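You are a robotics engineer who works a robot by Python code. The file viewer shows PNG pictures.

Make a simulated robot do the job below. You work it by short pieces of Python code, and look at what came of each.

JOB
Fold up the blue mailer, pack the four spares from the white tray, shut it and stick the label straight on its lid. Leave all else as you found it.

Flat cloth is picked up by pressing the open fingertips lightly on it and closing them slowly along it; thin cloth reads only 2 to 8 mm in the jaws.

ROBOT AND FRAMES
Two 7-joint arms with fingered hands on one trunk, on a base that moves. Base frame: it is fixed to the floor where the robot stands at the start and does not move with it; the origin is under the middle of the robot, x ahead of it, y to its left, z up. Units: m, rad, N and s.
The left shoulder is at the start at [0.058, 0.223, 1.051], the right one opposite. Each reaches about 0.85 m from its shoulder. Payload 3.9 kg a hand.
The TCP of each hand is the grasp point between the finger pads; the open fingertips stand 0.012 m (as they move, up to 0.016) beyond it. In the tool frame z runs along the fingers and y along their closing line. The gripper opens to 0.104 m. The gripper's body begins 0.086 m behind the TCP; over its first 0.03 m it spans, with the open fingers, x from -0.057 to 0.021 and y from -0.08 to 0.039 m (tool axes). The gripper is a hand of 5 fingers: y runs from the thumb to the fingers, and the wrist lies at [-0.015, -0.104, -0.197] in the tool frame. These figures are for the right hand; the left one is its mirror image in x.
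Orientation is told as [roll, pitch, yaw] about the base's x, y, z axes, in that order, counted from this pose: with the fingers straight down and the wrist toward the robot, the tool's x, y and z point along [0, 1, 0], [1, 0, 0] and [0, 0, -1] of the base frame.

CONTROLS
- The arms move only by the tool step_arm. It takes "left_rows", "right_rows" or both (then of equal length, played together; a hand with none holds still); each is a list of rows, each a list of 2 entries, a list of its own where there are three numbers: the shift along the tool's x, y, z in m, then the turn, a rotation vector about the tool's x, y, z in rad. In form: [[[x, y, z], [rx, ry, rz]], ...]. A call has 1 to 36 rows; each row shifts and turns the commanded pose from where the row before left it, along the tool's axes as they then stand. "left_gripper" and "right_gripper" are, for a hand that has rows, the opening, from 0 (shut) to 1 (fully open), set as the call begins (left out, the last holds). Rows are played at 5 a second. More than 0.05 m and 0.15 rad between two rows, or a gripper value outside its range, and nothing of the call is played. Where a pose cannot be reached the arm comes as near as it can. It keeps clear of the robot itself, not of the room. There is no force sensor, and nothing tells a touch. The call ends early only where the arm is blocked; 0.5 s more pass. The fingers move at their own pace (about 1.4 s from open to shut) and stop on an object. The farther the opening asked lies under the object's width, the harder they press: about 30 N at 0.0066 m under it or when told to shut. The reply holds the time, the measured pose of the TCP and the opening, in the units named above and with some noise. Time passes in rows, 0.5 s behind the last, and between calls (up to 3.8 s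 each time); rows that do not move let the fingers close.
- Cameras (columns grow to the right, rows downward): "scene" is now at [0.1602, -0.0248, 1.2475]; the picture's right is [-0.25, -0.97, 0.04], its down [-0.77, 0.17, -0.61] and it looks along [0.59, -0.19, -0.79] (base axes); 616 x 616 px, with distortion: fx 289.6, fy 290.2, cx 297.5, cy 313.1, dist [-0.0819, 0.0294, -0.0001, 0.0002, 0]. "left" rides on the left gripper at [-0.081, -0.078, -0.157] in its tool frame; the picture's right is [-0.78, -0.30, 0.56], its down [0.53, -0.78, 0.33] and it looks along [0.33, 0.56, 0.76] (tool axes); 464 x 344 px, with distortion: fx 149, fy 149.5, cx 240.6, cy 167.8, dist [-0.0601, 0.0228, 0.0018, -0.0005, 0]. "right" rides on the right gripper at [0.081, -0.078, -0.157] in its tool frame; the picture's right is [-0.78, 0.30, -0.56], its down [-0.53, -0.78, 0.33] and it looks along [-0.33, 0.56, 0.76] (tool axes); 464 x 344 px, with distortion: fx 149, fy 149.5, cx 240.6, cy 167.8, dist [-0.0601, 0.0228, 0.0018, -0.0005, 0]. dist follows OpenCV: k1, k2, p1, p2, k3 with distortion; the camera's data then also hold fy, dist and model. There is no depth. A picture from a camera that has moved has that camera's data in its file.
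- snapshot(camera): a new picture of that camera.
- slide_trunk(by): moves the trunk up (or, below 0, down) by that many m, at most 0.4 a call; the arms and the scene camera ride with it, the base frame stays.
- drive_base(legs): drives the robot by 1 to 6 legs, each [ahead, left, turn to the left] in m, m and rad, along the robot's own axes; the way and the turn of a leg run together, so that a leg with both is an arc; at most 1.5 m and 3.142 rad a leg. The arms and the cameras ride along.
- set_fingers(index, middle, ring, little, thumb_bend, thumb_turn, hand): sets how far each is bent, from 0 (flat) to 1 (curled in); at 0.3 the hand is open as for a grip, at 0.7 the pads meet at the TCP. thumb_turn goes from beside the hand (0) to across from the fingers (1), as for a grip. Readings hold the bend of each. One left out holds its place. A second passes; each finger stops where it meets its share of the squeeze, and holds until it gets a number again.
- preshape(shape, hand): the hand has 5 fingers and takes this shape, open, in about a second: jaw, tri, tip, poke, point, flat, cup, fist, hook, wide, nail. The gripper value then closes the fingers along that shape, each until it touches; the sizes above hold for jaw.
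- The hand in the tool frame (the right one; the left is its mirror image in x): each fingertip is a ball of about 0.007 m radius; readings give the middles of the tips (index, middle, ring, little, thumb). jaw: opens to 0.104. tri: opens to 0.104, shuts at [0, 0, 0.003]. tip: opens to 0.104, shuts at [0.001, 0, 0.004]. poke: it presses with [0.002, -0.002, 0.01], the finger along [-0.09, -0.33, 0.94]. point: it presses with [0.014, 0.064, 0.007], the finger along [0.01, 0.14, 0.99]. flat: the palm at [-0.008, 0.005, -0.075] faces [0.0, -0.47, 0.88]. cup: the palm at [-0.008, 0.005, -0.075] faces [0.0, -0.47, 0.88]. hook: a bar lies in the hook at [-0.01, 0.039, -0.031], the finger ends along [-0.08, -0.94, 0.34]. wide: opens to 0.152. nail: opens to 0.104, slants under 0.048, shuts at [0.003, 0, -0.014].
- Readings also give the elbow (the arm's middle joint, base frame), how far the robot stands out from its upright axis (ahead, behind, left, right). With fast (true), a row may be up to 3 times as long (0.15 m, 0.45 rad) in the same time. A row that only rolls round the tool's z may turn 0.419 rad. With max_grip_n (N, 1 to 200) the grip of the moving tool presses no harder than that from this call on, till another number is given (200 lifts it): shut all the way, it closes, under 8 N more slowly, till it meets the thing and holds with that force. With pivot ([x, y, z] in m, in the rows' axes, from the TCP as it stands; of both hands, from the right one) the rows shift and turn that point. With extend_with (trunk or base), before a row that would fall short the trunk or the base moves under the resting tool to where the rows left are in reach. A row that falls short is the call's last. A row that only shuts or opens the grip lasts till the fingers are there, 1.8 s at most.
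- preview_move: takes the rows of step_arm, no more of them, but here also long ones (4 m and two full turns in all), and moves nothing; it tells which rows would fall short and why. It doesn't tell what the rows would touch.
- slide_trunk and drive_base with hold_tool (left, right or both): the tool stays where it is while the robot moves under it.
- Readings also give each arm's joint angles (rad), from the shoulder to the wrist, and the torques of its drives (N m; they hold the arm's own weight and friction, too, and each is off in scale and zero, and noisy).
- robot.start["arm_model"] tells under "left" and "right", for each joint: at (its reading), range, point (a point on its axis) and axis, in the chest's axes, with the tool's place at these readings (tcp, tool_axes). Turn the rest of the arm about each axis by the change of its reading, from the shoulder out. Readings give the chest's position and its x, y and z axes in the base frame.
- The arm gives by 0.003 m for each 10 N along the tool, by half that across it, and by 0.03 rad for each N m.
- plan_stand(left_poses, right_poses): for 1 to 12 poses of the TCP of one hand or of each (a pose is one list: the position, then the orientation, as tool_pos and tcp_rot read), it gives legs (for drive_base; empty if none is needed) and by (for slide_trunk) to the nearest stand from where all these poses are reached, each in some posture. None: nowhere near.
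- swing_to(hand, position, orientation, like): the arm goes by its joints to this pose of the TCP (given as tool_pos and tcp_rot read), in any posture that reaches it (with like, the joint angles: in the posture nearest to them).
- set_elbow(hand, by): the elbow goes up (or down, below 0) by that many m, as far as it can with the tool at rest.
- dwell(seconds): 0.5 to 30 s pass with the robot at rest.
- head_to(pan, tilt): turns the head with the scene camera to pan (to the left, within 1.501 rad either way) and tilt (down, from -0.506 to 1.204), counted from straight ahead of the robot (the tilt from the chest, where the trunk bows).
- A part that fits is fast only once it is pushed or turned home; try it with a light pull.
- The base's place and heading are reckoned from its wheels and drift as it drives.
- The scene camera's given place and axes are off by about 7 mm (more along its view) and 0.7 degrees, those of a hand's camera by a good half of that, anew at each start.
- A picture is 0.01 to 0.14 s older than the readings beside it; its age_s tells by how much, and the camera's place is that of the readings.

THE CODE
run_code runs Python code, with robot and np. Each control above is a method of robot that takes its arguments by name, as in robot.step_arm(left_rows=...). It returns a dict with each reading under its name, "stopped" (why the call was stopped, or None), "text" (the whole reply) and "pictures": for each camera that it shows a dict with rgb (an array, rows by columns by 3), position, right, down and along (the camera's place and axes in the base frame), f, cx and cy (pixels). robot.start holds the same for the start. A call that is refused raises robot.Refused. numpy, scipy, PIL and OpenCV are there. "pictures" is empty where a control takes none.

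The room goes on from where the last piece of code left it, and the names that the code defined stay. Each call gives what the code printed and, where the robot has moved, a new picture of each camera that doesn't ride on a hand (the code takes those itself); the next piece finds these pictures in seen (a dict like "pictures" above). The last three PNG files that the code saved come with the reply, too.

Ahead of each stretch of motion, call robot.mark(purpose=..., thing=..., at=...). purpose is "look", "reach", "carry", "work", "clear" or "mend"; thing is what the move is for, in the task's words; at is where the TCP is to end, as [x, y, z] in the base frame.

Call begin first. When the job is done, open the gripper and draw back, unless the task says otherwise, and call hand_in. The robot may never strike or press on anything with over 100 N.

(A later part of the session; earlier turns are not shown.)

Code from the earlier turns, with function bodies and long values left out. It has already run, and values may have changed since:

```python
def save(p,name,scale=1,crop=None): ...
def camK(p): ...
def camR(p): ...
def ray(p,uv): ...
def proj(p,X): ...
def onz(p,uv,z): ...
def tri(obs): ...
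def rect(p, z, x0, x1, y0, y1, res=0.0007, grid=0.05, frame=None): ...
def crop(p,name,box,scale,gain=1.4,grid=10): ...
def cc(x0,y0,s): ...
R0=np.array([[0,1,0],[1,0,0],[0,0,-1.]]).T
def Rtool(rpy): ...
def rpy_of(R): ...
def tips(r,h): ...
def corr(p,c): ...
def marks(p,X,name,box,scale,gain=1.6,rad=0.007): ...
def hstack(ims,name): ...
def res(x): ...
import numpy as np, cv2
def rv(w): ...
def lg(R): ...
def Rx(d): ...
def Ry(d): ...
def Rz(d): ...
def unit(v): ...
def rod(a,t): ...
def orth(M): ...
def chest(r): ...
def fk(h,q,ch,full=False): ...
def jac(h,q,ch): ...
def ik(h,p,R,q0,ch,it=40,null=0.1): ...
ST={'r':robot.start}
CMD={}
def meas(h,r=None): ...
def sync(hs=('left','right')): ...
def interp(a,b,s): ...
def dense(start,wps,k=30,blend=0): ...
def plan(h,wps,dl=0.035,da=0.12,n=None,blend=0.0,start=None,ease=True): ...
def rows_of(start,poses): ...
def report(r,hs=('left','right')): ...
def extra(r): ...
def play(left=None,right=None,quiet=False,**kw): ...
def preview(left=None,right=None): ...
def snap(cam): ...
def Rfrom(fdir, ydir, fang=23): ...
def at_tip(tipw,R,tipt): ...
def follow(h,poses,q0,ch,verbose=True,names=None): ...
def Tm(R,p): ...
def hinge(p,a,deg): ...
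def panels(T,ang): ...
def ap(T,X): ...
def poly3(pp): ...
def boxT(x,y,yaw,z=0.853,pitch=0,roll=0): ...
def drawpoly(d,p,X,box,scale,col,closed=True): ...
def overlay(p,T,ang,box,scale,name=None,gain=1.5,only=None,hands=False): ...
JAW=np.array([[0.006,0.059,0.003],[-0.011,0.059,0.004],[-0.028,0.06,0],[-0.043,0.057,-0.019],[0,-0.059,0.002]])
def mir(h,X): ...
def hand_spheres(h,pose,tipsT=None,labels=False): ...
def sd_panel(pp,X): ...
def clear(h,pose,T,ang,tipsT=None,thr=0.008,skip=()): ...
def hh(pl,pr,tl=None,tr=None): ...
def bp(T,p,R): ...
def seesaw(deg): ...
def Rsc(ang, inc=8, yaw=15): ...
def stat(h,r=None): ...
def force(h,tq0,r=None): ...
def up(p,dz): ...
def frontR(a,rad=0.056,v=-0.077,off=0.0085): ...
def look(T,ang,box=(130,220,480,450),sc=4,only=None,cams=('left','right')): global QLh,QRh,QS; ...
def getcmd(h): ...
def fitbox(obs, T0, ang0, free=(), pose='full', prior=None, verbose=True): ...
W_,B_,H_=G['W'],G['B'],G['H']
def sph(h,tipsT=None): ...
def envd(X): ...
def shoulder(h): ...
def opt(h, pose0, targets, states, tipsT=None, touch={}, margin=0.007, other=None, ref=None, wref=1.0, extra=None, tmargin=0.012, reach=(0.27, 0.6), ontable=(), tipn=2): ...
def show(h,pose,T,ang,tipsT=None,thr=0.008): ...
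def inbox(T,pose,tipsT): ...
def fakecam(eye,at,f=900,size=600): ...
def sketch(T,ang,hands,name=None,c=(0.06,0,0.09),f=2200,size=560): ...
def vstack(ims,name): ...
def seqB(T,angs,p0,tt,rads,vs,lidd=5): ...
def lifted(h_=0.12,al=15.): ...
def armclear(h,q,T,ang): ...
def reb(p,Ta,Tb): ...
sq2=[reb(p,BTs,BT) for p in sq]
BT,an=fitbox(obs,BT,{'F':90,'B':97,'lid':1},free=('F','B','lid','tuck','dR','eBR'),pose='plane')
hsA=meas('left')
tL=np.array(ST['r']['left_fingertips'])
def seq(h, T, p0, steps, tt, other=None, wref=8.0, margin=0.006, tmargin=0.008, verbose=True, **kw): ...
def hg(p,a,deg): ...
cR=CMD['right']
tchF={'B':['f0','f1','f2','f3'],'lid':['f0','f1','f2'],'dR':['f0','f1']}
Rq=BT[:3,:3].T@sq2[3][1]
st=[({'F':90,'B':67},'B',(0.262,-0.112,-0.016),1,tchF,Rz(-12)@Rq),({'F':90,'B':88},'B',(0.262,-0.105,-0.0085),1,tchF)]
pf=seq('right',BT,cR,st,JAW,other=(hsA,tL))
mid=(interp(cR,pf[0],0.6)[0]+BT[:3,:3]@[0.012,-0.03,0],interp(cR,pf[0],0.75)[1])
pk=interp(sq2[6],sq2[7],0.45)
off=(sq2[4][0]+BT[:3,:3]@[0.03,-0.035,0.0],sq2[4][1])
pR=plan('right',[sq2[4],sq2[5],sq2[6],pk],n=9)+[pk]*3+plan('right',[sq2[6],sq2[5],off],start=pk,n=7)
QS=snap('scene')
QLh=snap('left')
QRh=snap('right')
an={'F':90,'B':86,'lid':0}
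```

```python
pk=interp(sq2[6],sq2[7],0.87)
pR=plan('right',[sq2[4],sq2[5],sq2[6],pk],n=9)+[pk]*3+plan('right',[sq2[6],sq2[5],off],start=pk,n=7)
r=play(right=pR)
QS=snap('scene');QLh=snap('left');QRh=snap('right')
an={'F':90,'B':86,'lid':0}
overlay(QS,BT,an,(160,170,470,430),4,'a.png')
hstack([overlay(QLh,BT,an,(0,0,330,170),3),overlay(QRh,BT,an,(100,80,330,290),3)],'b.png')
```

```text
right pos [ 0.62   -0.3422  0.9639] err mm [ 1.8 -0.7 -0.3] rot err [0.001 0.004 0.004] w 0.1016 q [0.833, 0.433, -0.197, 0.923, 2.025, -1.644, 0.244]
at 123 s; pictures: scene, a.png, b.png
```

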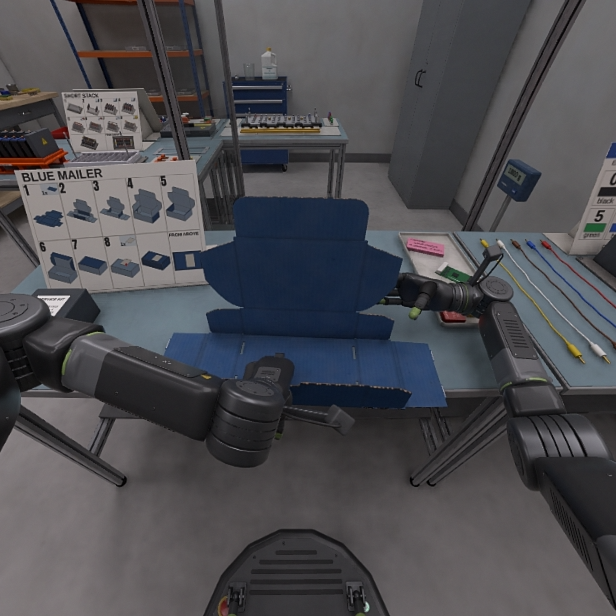

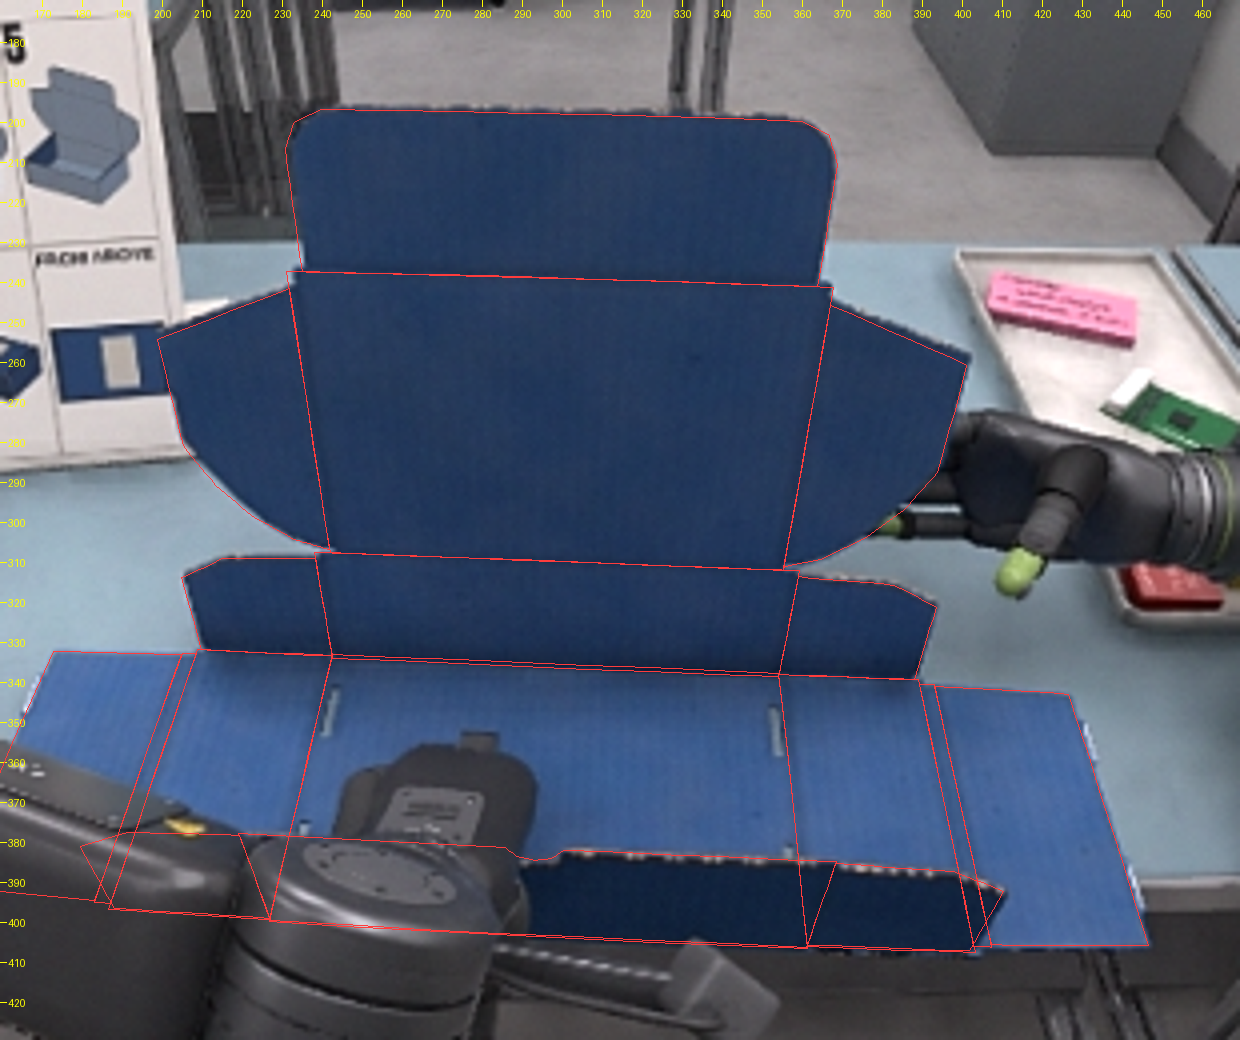

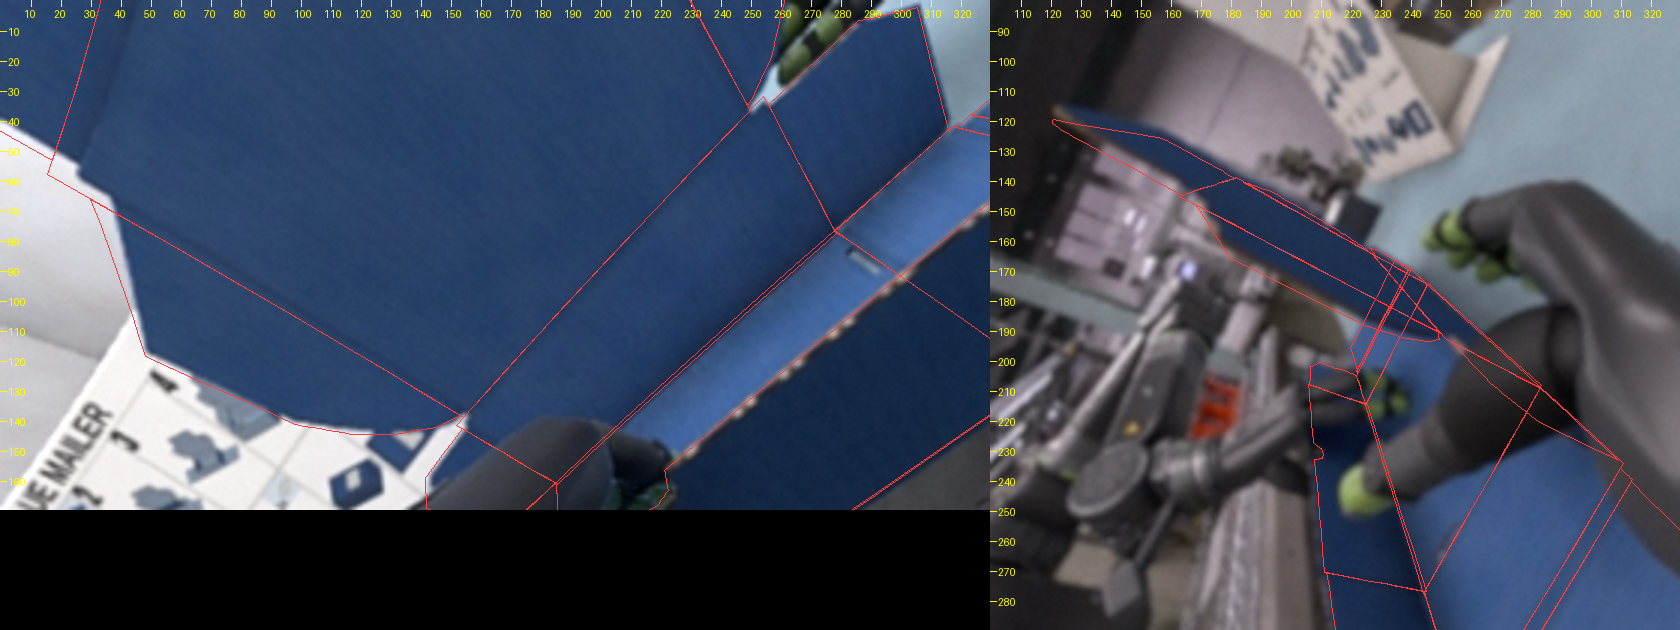

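```python
A0={'F':90,'B':86}
def Rfam(psi,rho,pit=0,h='right'):
    s=1 if h=='right' else -1
    return Rz(s*psi)@Rx(s*rho)@Ry(-pit)@R0
hsA=meas('left');tL=np.array(ST['r']['left_fingertips'])
F3=['f0','f1','f2','f3']
cR=CMD['right']
tc={'eBR':F3}
st=[(dict(A0,eBR=0),'eBR',(B_+0.040,-0.172,-0.022),0,tc,Rfam(58,42))]+[(dict(A0,eBR=be),'eBR',(B_+0.038,-0.174,-0.009),0,tc) for be in (0,20,40,60,80,100,122)]
eb=seq('right',BT,cR,st,JAW,other=(hsA,tL),wref=20)
for s_,p in zip(st,eb): print(np.round(inbox(panels(BT,s_[0])['eBR'][0],p,JAW)-[B_,0,0],3).tolist())
tc={'eFR':F3};A1=dict(A0,eBR=82)
st2=[(dict(A1,eFR=0),'eFR',(-0.036,-0.168,-0.024),1,tc,Rfam(35,0)),(dict(A1,eFR=0),'eFR',(-0.036,-0.168,-0.011),1,tc,Rfam(35,0))]+[(dict(A1,eFR=be),'eFR',(-0.036,-0.170,-0.009),1,tc,Rfam(ps,0)) for be,ps in ((25,42),(50,52),(75,72))]+[(dict(A1,eFR=be),'eFR',(-0.036,-0.172,-0.009),0,tc,Rfam(ps,0)) for be,ps in ((100,85),(122,92))]
ef=seq('right',BT,eb[-1],st2,JAW,other=(hsA,tL),wref=20)
for s_,p in zip(st2,ef): print(np.round(inbox(panels(BT,s_[0])['eFR'][0],p,JAW),3).tolist())
vstack([sketch(BT,s_[0],[('left',hsA,tL),('right',p,None)],c=(0.08,-0.12,0.1),f=1900,size=450) for s_,p in ((st[1],eb[1]),(st[-1],eb[-1]),(st2[1],ef[1]),(st2[-1],ef[-1]))],'a.png')
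```

```text
{'B': 86, 'eBR': 0} 0.0 [ 0.2   -0.172 -0.022] rpy [42.  0. 58.] 
{'B': 86, 'eBR': 0} 0.0 [ 0.198 -0.174 -0.009] rpy [42.  0. 58.] eBR:f0 -0
{'B': 86, 'eBR': 20} 0.0 [ 0.198 -0.174 -0.009] rpy [42.  0. 58.] eBR:f0 0
{'B': 86, 'eBR': 40} 0.0 [ 0.198 -0.174 -0.009] rpy [42.  0. 58.] eBR:f0 -0
{'B': 86, 'eBR': 60} 0.0 [ 0.198 -0.174 -0.009] rpy [42.  0. 58.] eBR:f0 -0
{'B': 86, 'eBR': 80} 0.0 [ 0.198 -0.174 -0.009] rpy [42.  0. 58.] eBR:f0 0
{'B': 86, 'eBR': 100} 0.0 [ 0.198 -0.174 -0.009] rpy [42.  0. 58.] eBR:f0 0
{'B': 86, 'eBR': 122} 1.7 [ 0.198 -0.174 -0.009] rpy [42.  1. 53.] B:f3 5 eBR:f0 0
[[0.04, -0.172, -0.022], [0.029, -0.178, -0.033], [0.021, -0.186, -0.047], [0.027, -0.201, -0.065], [0.033, -0.275, 0.036]]
[[0.038, -0.174, -0.009], [0.027, -0.18, -0.02], [0.019, -0.188, -0.034], [0.025, -0.203, -0.052], [0.031, -0.277, 0.049]]
[[0.038, -0.174, -0.009], [0.027, -0.176, -0.021], [0.019, -0.178, -0.037], [0.025, -0.186, -0.06], [0.031, -0.29, 0.01]]
[[0.038, -0.174, -0.009], [0.027, -0.172, -0.021], [0.019, -0.168, -0.037], [0.025, -0.168, -0.061], [0.031, -0.29, -0.031]]
[[0.038, -0.174, -0.009], [0.027, -0.168, -0.02], [0.019, -0.159, -0.033], [0.025, -0.151, -0.056], [0.031, -0.275, -0.069]]
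[[0.038, -0.174, -0.009], [0.027, -0.164, -0.017], [0.019, -0.152, -0.027], [0.025, -0.136, -0.045], [0.031, -0.249, -0.1]]
[[0.038, -0.174, -0.009], [0.027, -0.162, -0.013], [0.019, -0.147, -0.018], [0.025, -0.126, -0.03], [0.031, -0.213, -0.12]]
[[0.038, -0.174, -0.009], [0.027, -0.162, -0.01], [0.019, -0.146, -0.01], [0.025, -0.122, -0.015], [0.033, -0.178, -0.127]]
{'B': 86, 'eFR': 0} 28.5 [-0.037 -0.171 -0.024] rpy [16.  7. 48.] eFR:f3 -3
{'B': 86, 'eFR': 0} 37.1 [-0.041 -0.171 -0.01 ] rpy [10. 10. 48.] eFR:f2 -4
{'B': 86, 'eFR': 25} 16.1 [-0.035 -0.172 -0.01 ] rpy [12.  1. 42.] eFR:f2 -5
{'B': 86, 'eFR': 50} 0.0 [-0.036 -0.17  -0.009] rpy [ 0.  0. 52.] eFR:f2 -2
{'B': 86, 'eFR': 75} 0.0 [-0.036 -0.17  -0.009] rpy [ 0.  0. 72.] eFR:f0 -1
{'B': 86, 'eFR': 100} 8.5 [-0.038 -0.17  -0.009] rpy [-4.  5. 93.] eFR:f0 -0 eBR:f3 5
{'B': 86, 'eFR': 122} 0.0 [-0.036 -0.172 -0.009] rpy [ 0.  0. 92.] eFR:f0 -0
[[-0.042, -0.16, -0.035], [-0.037, -0.171, -0.024], [-0.036, -0.182, -0.011], [-0.05, -0.197, 0.003], [-0.055, -0.251, -0.11]]
[[-0.044, -0.159, -0.022], [-0.041, -0.171, -0.01], [-0.042, -0.182, 0.004], [-0.058, -0.194, 0.017], [-0.065, -0.25, -0.095]]
[[-0.04, -0.157, -0.015], [-0.035, -0.172, -0.01], [-0.036, -0.189, -0.004], [-0.051, -0.207, -0.001], [-0.041, -0.197, -0.126]]
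[[-0.037, -0.153, -0.01], [-0.036, -0.17, -0.009], [-0.04, -0.187, -0.007], [-0.059, -0.202, -0.01], [-0.038, -0.163, -0.127]]
[[-0.037, -0.153, -0.008], [-0.036, -0.17, -0.009], [-0.04, -0.187, -0.009], [-0.059, -0.202, -0.013], [-0.038, -0.153, -0.126]]
[[-0.038, -0.17, -0.009], [-0.038, -0.187, -0.011], [-0.043, -0.203, -0.011], [-0.064, -0.217, -0.014], [-0.05, -0.162, -0.126]]
[[-0.036, -0.172, -0.009], [-0.035, -0.187, -0.018], [-0.039, -0.202, -0.025], [-0.058, -0.213, -0.035], [-0.037, -0.118, -0.114]]
at 123 s; pictures: a.png
```

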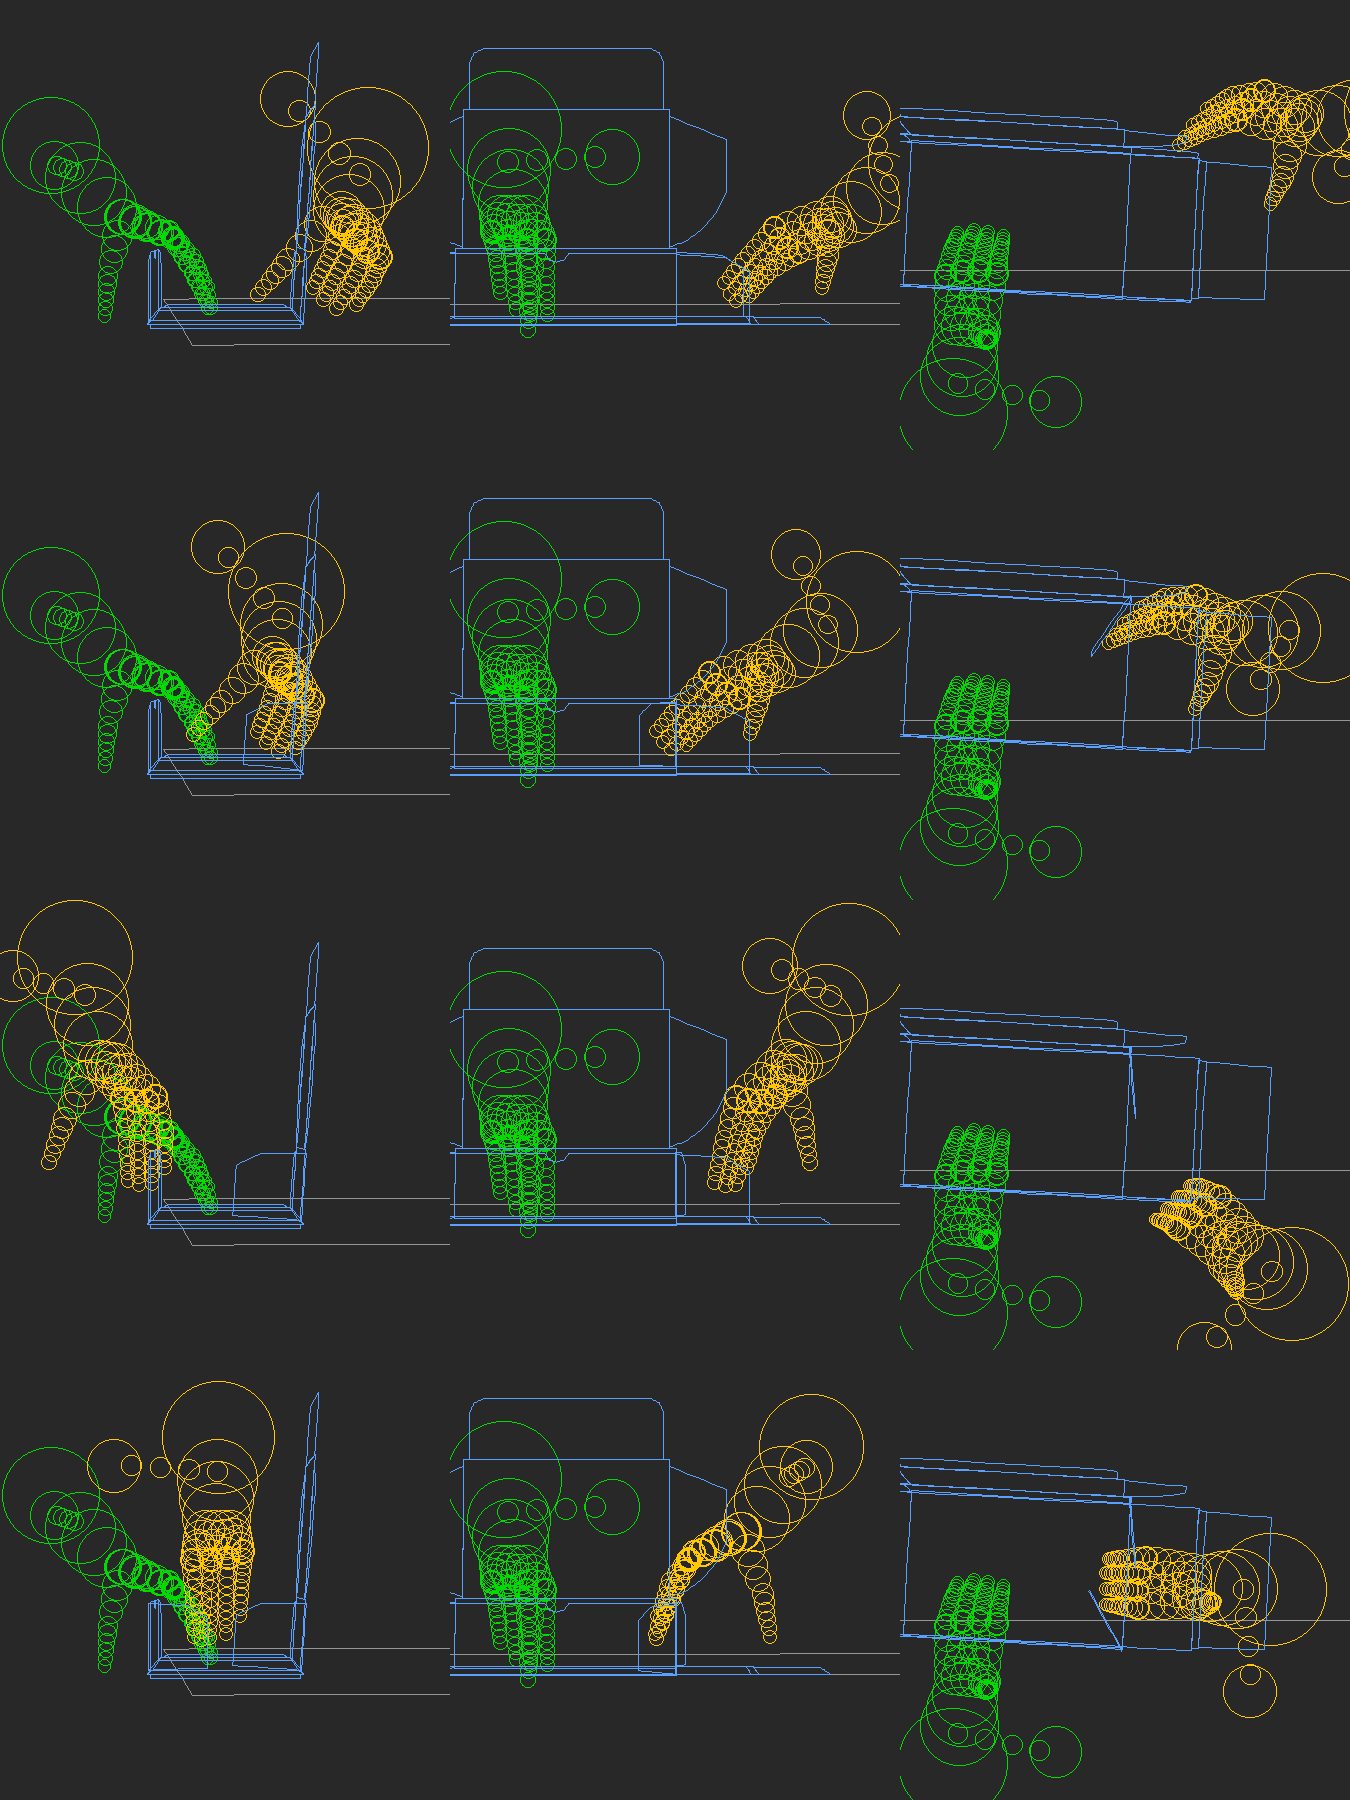

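```python
st2=[(dict(A1,eFR=0),'eFR',(-0.036,-0.181,-0.030),2,tc,Rfam(52,10)),(dict(A1,eFR=0),'eFR',(-0.036,-0.181,-0.012),2,tc,Rfam(52,10)),(dict(A1,eFR=25),'eFR',(-0.036,-0.182,-0.009),2,tc,Rfam(52,6)),(dict(A1,eFR=50),'eFR',(-0.036,-0.168,-0.010),1,tc,Rfam(56,3))]+[(dict(A1,eFR=be),'eFR',(-0.036,v_,-0.009),0,tc,Rfam(ps,0)) for be,ps,v_ in ((75,70,-0.158),(100,82,-0.168),(122,86,-0.172))]
ef=seq('right',BT,eb[-1],st2,JAW,other=(hsA,tL),wref=20,reach=(0.25,0.6))
def sh(p,T,d): return (p[0]+T[:3,:3]@np.array(d,float),p[1])
pA=plan('right',[sh(interp(cR,eb[0],0.6),BT,[0.008,-0.025,0.004]),eb[0]],blend=0.015)
for p in pA: print(show('right',p,BT,A0,thr=0.01),end='|')
print()
pB=plan('right',eb[1:],start=eb[0],dl=0.016)
ret=[sh(eb[-3],BT,[0,-0.012,0]),sh(eb[-3],BT,[-0.005,-0.05,0.0])]
link=[sh(interp(ret[-1],ef[0],0.4),BT,[0.01,-0.045,0.0]),sh(ef[0],BT,[-0.01,-0.065,0.0]),ef[0]]
pC=plan('right',ret[-1:]+link,start=ret[0],blend=0.015,dl=0.025)
for p in pC: print(show('right',p,BT,A1,thr=0.01),end='|')
r=preview(right=pA+pB+ret+pC+ef[1:])
```

```text
{'B': 86, 'eFR': 0} 0.5 [-0.036 -0.181 -0.03 ] rpy [12.  0. 54.] eFR:f3 8
{'B': 86, 'eFR': 0} 2.8 [-0.036 -0.181 -0.012] rpy [13.  2. 55.] eFR:f3 -5
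{'B': 86, 'eFR': 25} 0.0 [-0.036 -0.182 -0.009] rpy [ 6. -0. 52.] eFR:f3 -3
{'B': 86, 'eFR': 50} 0.0 [-0.036 -0.168 -0.01 ] rpy [ 3.  0. 56.] eFR:f2 -2
{'B': 86, 'eFR': 75} 0.0 [-0.036 -0.158 -0.009] rpy [ 0.  0. 70.] eFR:f0 -0
{'B': 86, 'eFR': 100} 10.3 [-0.043 -0.165 -0.009] rpy [-9.  1. 83.] eFR:f0 -0 eBR:f3 5
{'B': 86, 'eFR': 122} 0.0 [-0.036 -0.172 -0.009] rpy [ 0.  0. 86.] eFR:f0 -0
||||||||||
||||||||||||eFR:f3 8|every row is in reach
right fingertips at the last pose, as now bent (base frame): [[0.495, -0.283, 0.888], [0.512, -0.283, 0.886], [0.529, -0.283, 0.89], [0.544, -0.285, 0.909], [0.503, -0.401, 0.888]]
at 125 s; pictures: scene
```

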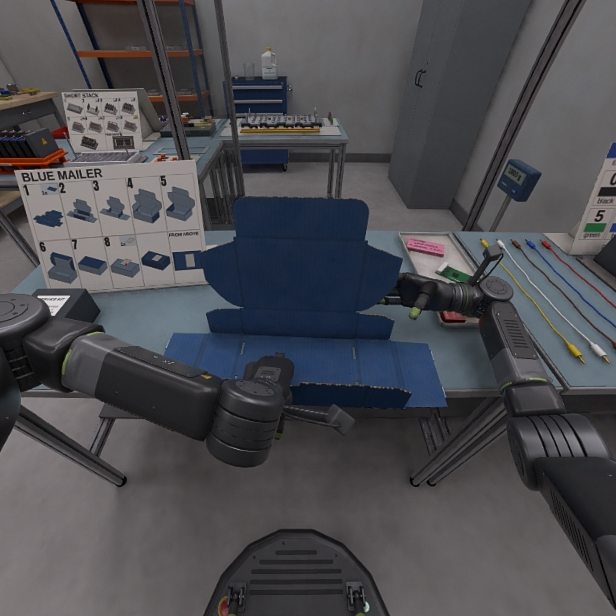

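```python
robot.mark(purpose="work", thing="fold in the right back ear of the blue mailer", at=eb[-1][0].tolist())
r=play(right=pA+pB)
QSa=snap('scene');QRa=snap('right')
robot.mark(purpose="clear", thing="right back ear of the blue mailer", at=ret[-1][0].tolist())
r=play(right=plan('right',ret,n=5))
QS=snap('scene');QLh=snap('left');QRh=snap('right')
hstack([overlay(QSa,BT,dict(A0,eBR=122),(300,270,460,420),5),overlay(QS,BT,A1,(300,270,460,420),5)],'a.png')
hstack([overlay(QRa,BT,dict(A0,eBR=122),(0,0,464,344),2),overlay(QRh,BT,A1,(0,0,464,344),2)],'b.png')
```

```text
right pos [ 0.5371 -0.329   0.8942] err mm [0.5 0.6 1.3] rot err [ 0.004 -0.001  0.001] w 0.1028 q [0.744, 0.604, -0.405, 1.527, 1.642, -1.587, -0.099]
right pos [ 0.5417 -0.4208  0.8904] err mm [ 0.4 -1.1 -1. ] rot err [ 0.002 -0.    -0.004] w 0.1032 q [0.74, 0.714, -0.33, 1.374, 1.759, -1.74, -0.339]
at 131 s; pictures: scene, a.png, b.png
```

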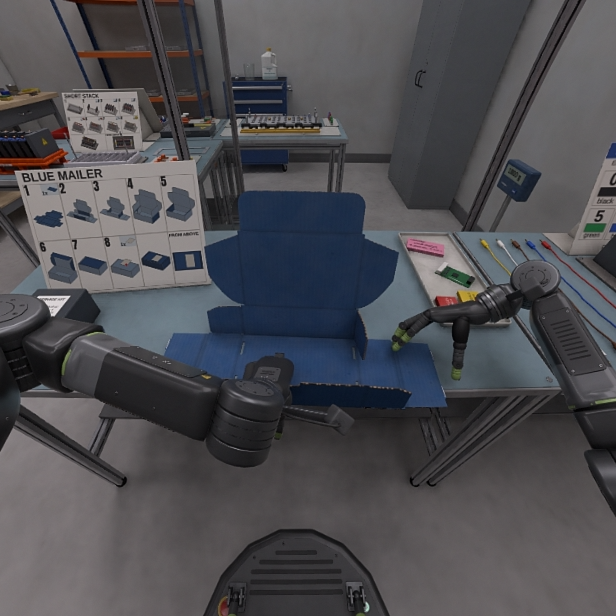

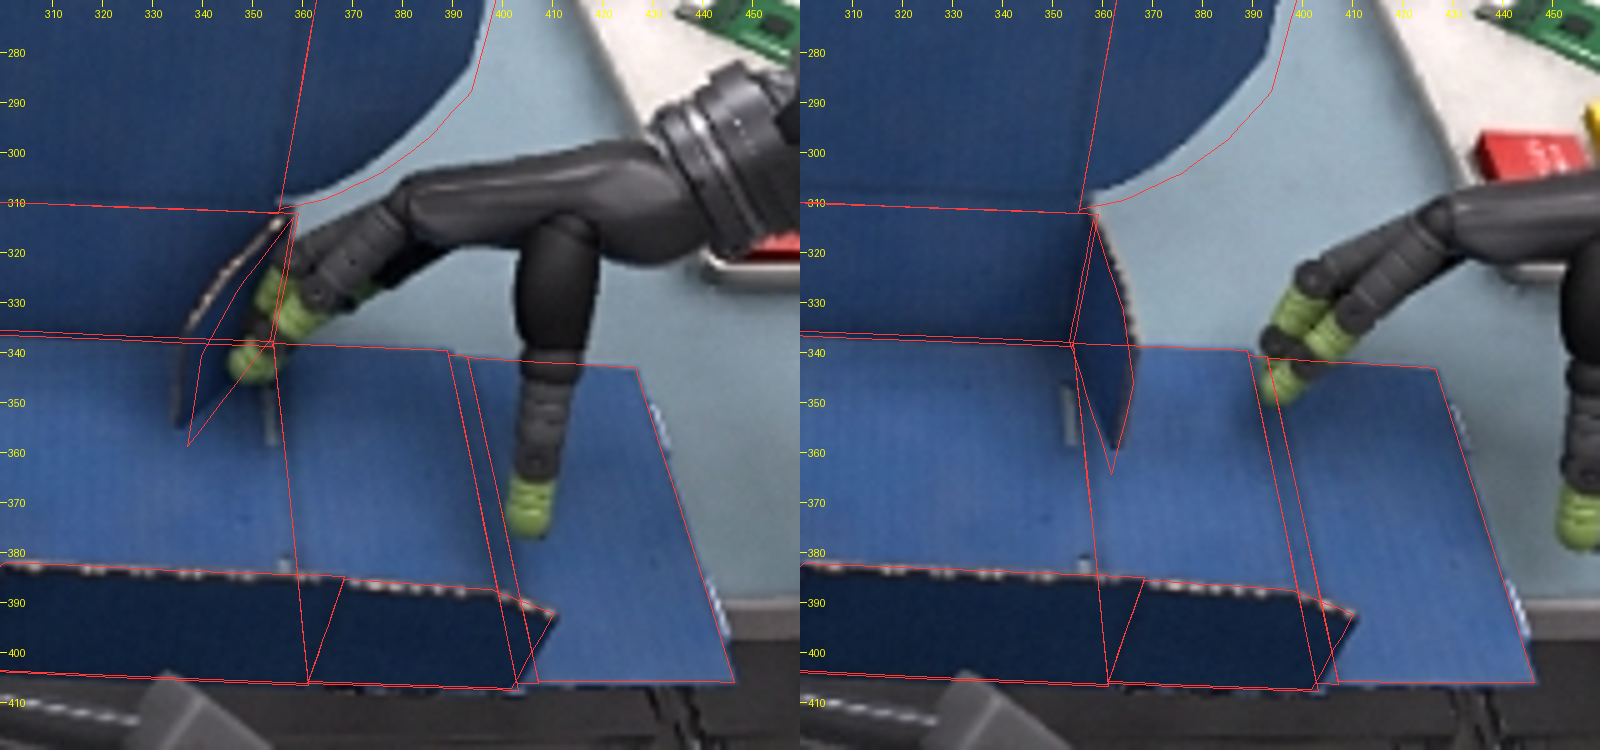

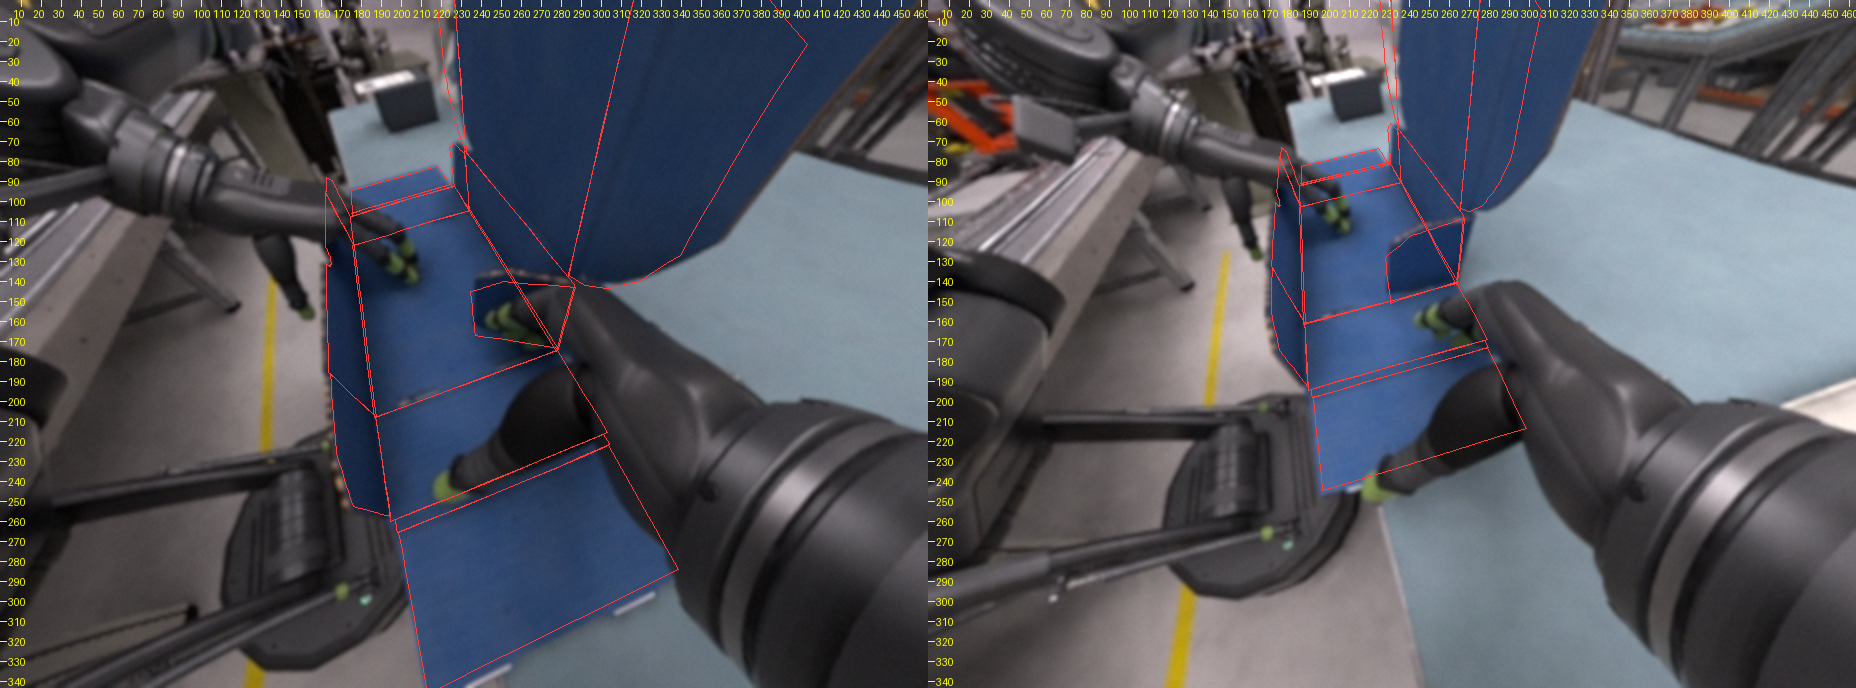

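```python
A1={'F':90,'B':79,'eBR':81}
robot.mark(purpose="work", thing="fold in the right front ear of the blue mailer", at=ef[-1][0].tolist())
pC=plan('right',link,blend=0.015,dl=0.03)
pD=plan('right',ef[1:],start=ef[0],dl=0.016)
r=play(right=pC+pD)
QSa=snap('scene');QRa=snap('right')
ret=[sh(ef[-2],BT,[0,-0.012,0]),sh(ef[-2],BT,[-0.005,-0.06,0.0])]
robot.mark(purpose="clear", thing="right front ear of the blue mailer", at=ret[-1][0].tolist())
r=play(right=plan('right',ret,n=5))
QS=snap('scene');QLh=snap('left');QRh=snap('right')
A2=dict(A1,eFR=82)
hstack([overlay(QSa,BT,dict(A1,eFR=122),(300,280,460,430),5),overlay(QS,BT,A2,(300,280,460,430),5)],'a.png')
hstack([overlay(QLh,BT,A2,(0,0,464,344),2),overlay(QRh,BT,A2,(0,0,464,344),2)],'b.png')
```

```text
right pos [ 0.5036 -0.3423  0.8895] err mm [ 1.6 -0.8 -1.3] rot err [ 0.002  0.    -0.003] w 0.1028 q [0.742, 0.731, -0.515, 1.948, 1.454, -1.553, -0.607]
right pos [ 0.4979 -0.4218  0.8982] err mm [ 1.1  0.4 -1. ] rot err [ 0.004  0.    -0.003] w 0.1007 q [0.517, 0.977, -0.295, 2.093, 1.496, -1.428, -0.737]
at 138 s; pictures: scene, a.png, b.png
```

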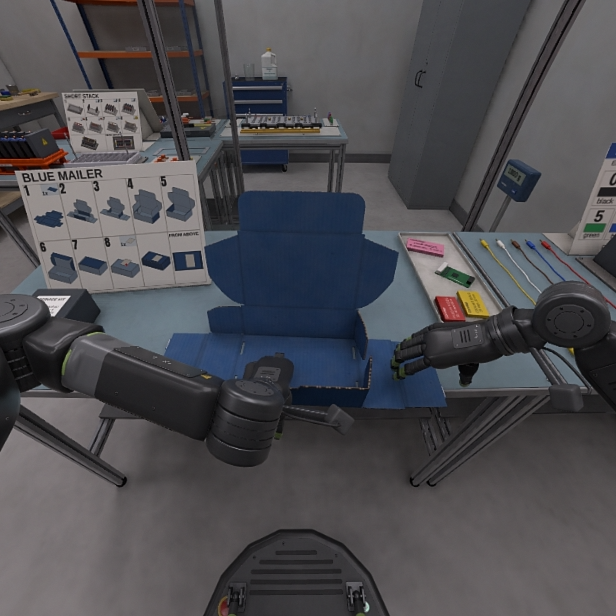

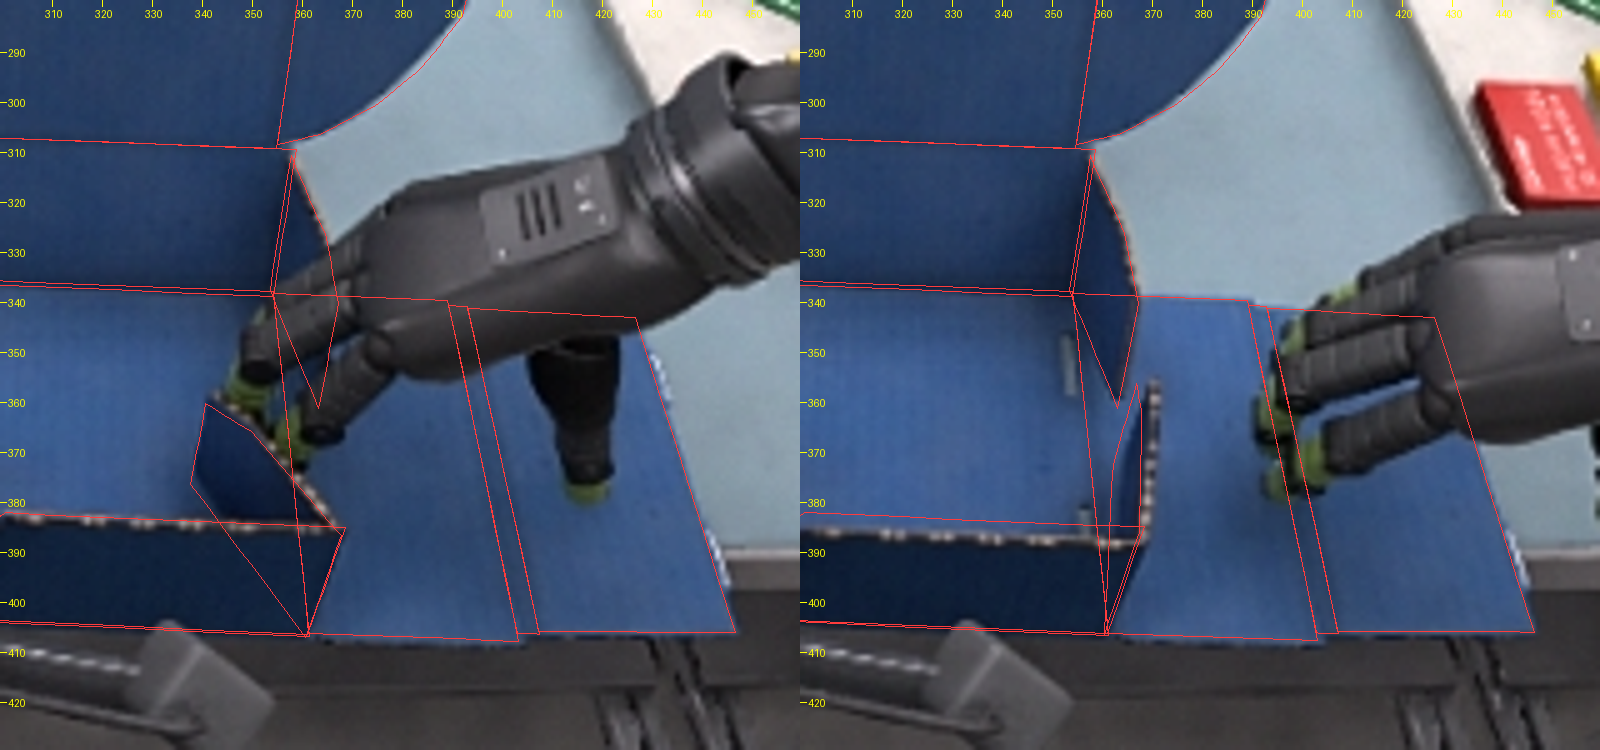

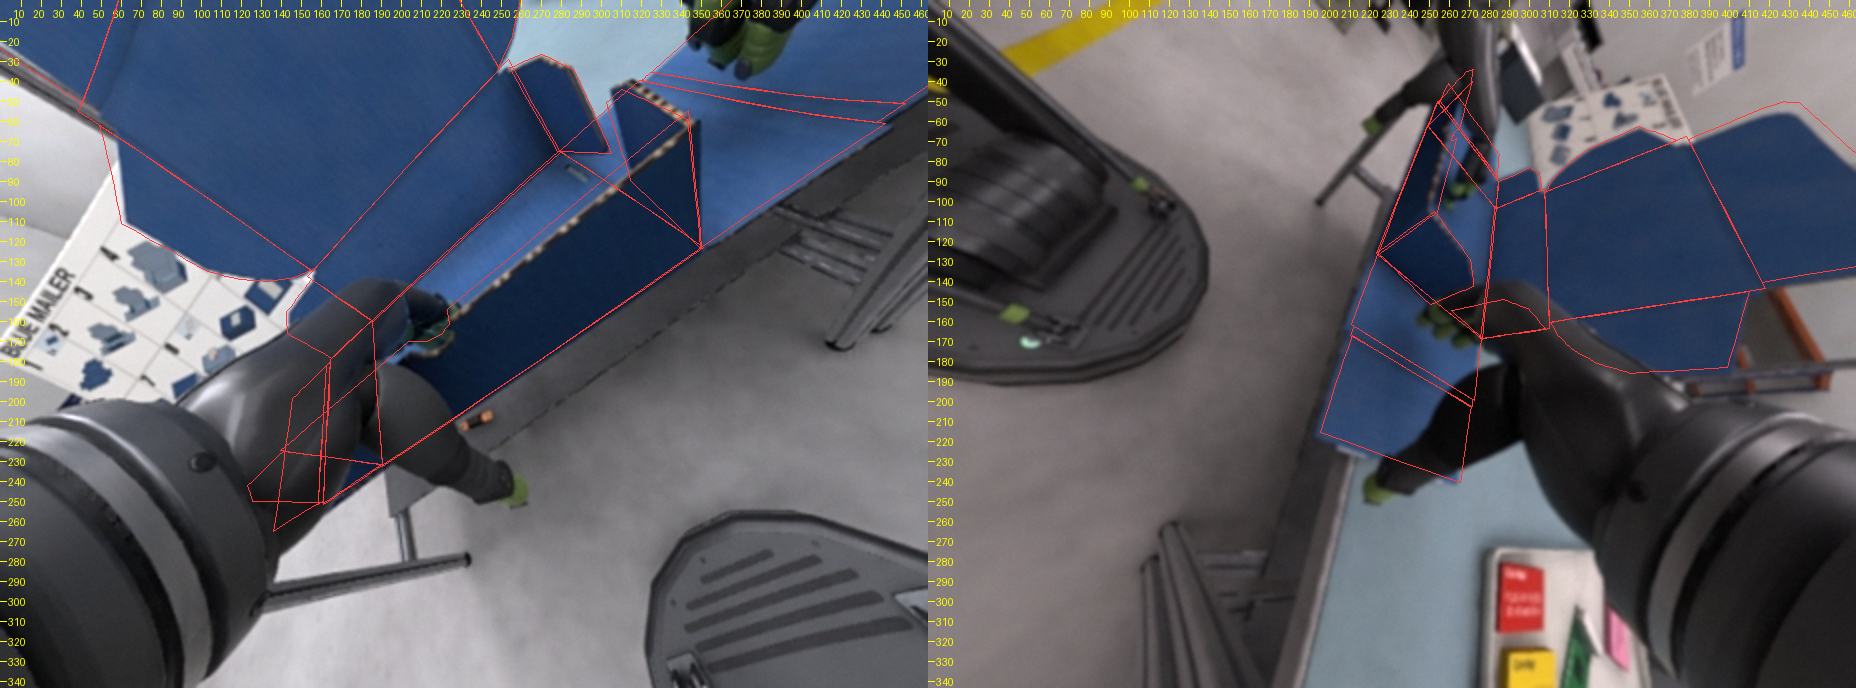

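```python
A2={'F':85,'B':79,'eBR':81,'eFR':78}
cR=CMD['right']
def SA(al,ph,n='R',base=None,e=None):
    d=dict(base or A2);d.update({'s'+n:al,'b'+n:ph/2,'i'+n:ph/2})
    if al>70: d['eB'+n]=d['eF'+n]=max(d['eB'+n],al)
    return d
tcI={'iR':F3}
st=[(SA(0,0),'iR',(0.017,-0.259,-0.022),1,tcI,Rfam(52,0,48)),
    (SA(12,8),'iR',(0.020,-0.258,-0.011),1,tcI,Rfam(52,0,48)),
    (SA(30,16),'iR',(0.026,-0.257,-0.009),1,tcI,Rfam(56,0,42)),
    (SA(50,22),'iR',(0.045,-0.256,-0.009),1,tcI,Rfam(72,0,40)),
    (SA(70,26),'iR',(0.072,-0.256,-0.009),1,tcI,Rfam(88,0,42)),
    (SA(88,35),'iR',(0.076,-0.256,-0.009),1,tcI,Rfam(90,0,42))]
sa=seq('right',BT,cR,st,JAW,other=(hsA,tL),wref=20,reach=(0.25,0.6),tmargin=0.009)
for p in sa: print(np.round(inbox(BT,p,JAW)[[0,1,2,4]],3).tolist())
pA=plan('right',[sh(interp(cR,sa[0],0.45),BT,[-0.05,-0.02,0.045]),sh(sa[0],BT,[-0.04,-0.04,0.03]),sh(sa[0],BT,[-0.025,-0.032,0.004]),sa[0]],blend=0.015,dl=0.03)
for p in pA: print(show('right',p,BT,A2,thr=0.01),end='|')
r=preview(right=pA+plan('right',sa[1:],start=sa[0]))
vstack([sketch(BT,s_[0],[('left',hsA,tL),('right',p,None)],c=(0.04,-0.2,0.06),f=1900,size=450) for s_,p in zip(st[::2]+st[-1:],sa[::2]+sa[-1:])],'a.png')
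```

```text
{'B': 79, 'iR': 0.0} 2.5 [ 0.012 -0.259 -0.022] rpy [ -1. -48.  50.] iR:f2 4
{'B': 79, 'iR': 4.0} 0.2 [ 0.02  -0.258 -0.011] rpy [  0. -49.  52.] iR:f0 -2
{'B': 79, 'iR': 8.0} 4.5 [ 0.024 -0.257 -0.01 ] rpy [ -5. -43.  63.] iR:f0 -5
{'B': 79, 'iR': 11.0} 0.7 [ 0.045 -0.256 -0.009] rpy [ -1. -40.  74.] iR:f0 -4
{'B': 79, 'iR': 13.0} 0.0 [ 0.072 -0.256 -0.009] rpy [  0. -42.  88.] iR:f1 -0
{'B': 79, 'iR': 17.5} 0.0 [ 0.076 -0.256 -0.009] rpy [  0. -42.  90.] iR:f1 -0
[[-0.001, -0.249, -0.022], [0.012, -0.259, -0.022], [0.023, -0.272, -0.018], [-0.047, -0.314, -0.109]]
[[0.006, -0.247, 0.026], [0.02, -0.256, 0.026], [0.032, -0.269, 0.029], [-0.037, -0.311, -0.063]]
[[0.009, -0.227, 0.073], [0.024, -0.235, 0.073], [0.038, -0.245, 0.078], [-0.025, -0.308, -0.007]]
[[0.028, -0.193, 0.11], [0.045, -0.197, 0.109], [0.061, -0.203, 0.113], [0.01, -0.282, 0.035]]
[[0.055, -0.151, 0.13], [0.072, -0.15, 0.129], [0.089, -0.153, 0.133], [0.058, -0.239, 0.051]]
[[0.059, -0.101, 0.129], [0.076, -0.101, 0.129], [0.093, -0.102, 0.132], [0.065, -0.19, 0.051]]
||||||||||iR:f2 9|iR:f2 4 table:f2 8|every row is in reach
right fingertips at the last pose, as now bent (base frame): [[0.508, -0.283, 0.983], [0.524, -0.28, 0.981], [0.542, -0.281, 0.984], [0.558, -0.294, 0.997], [0.521, -0.37, 0.904]]
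at 140 s; pictures: scene, a.png
```

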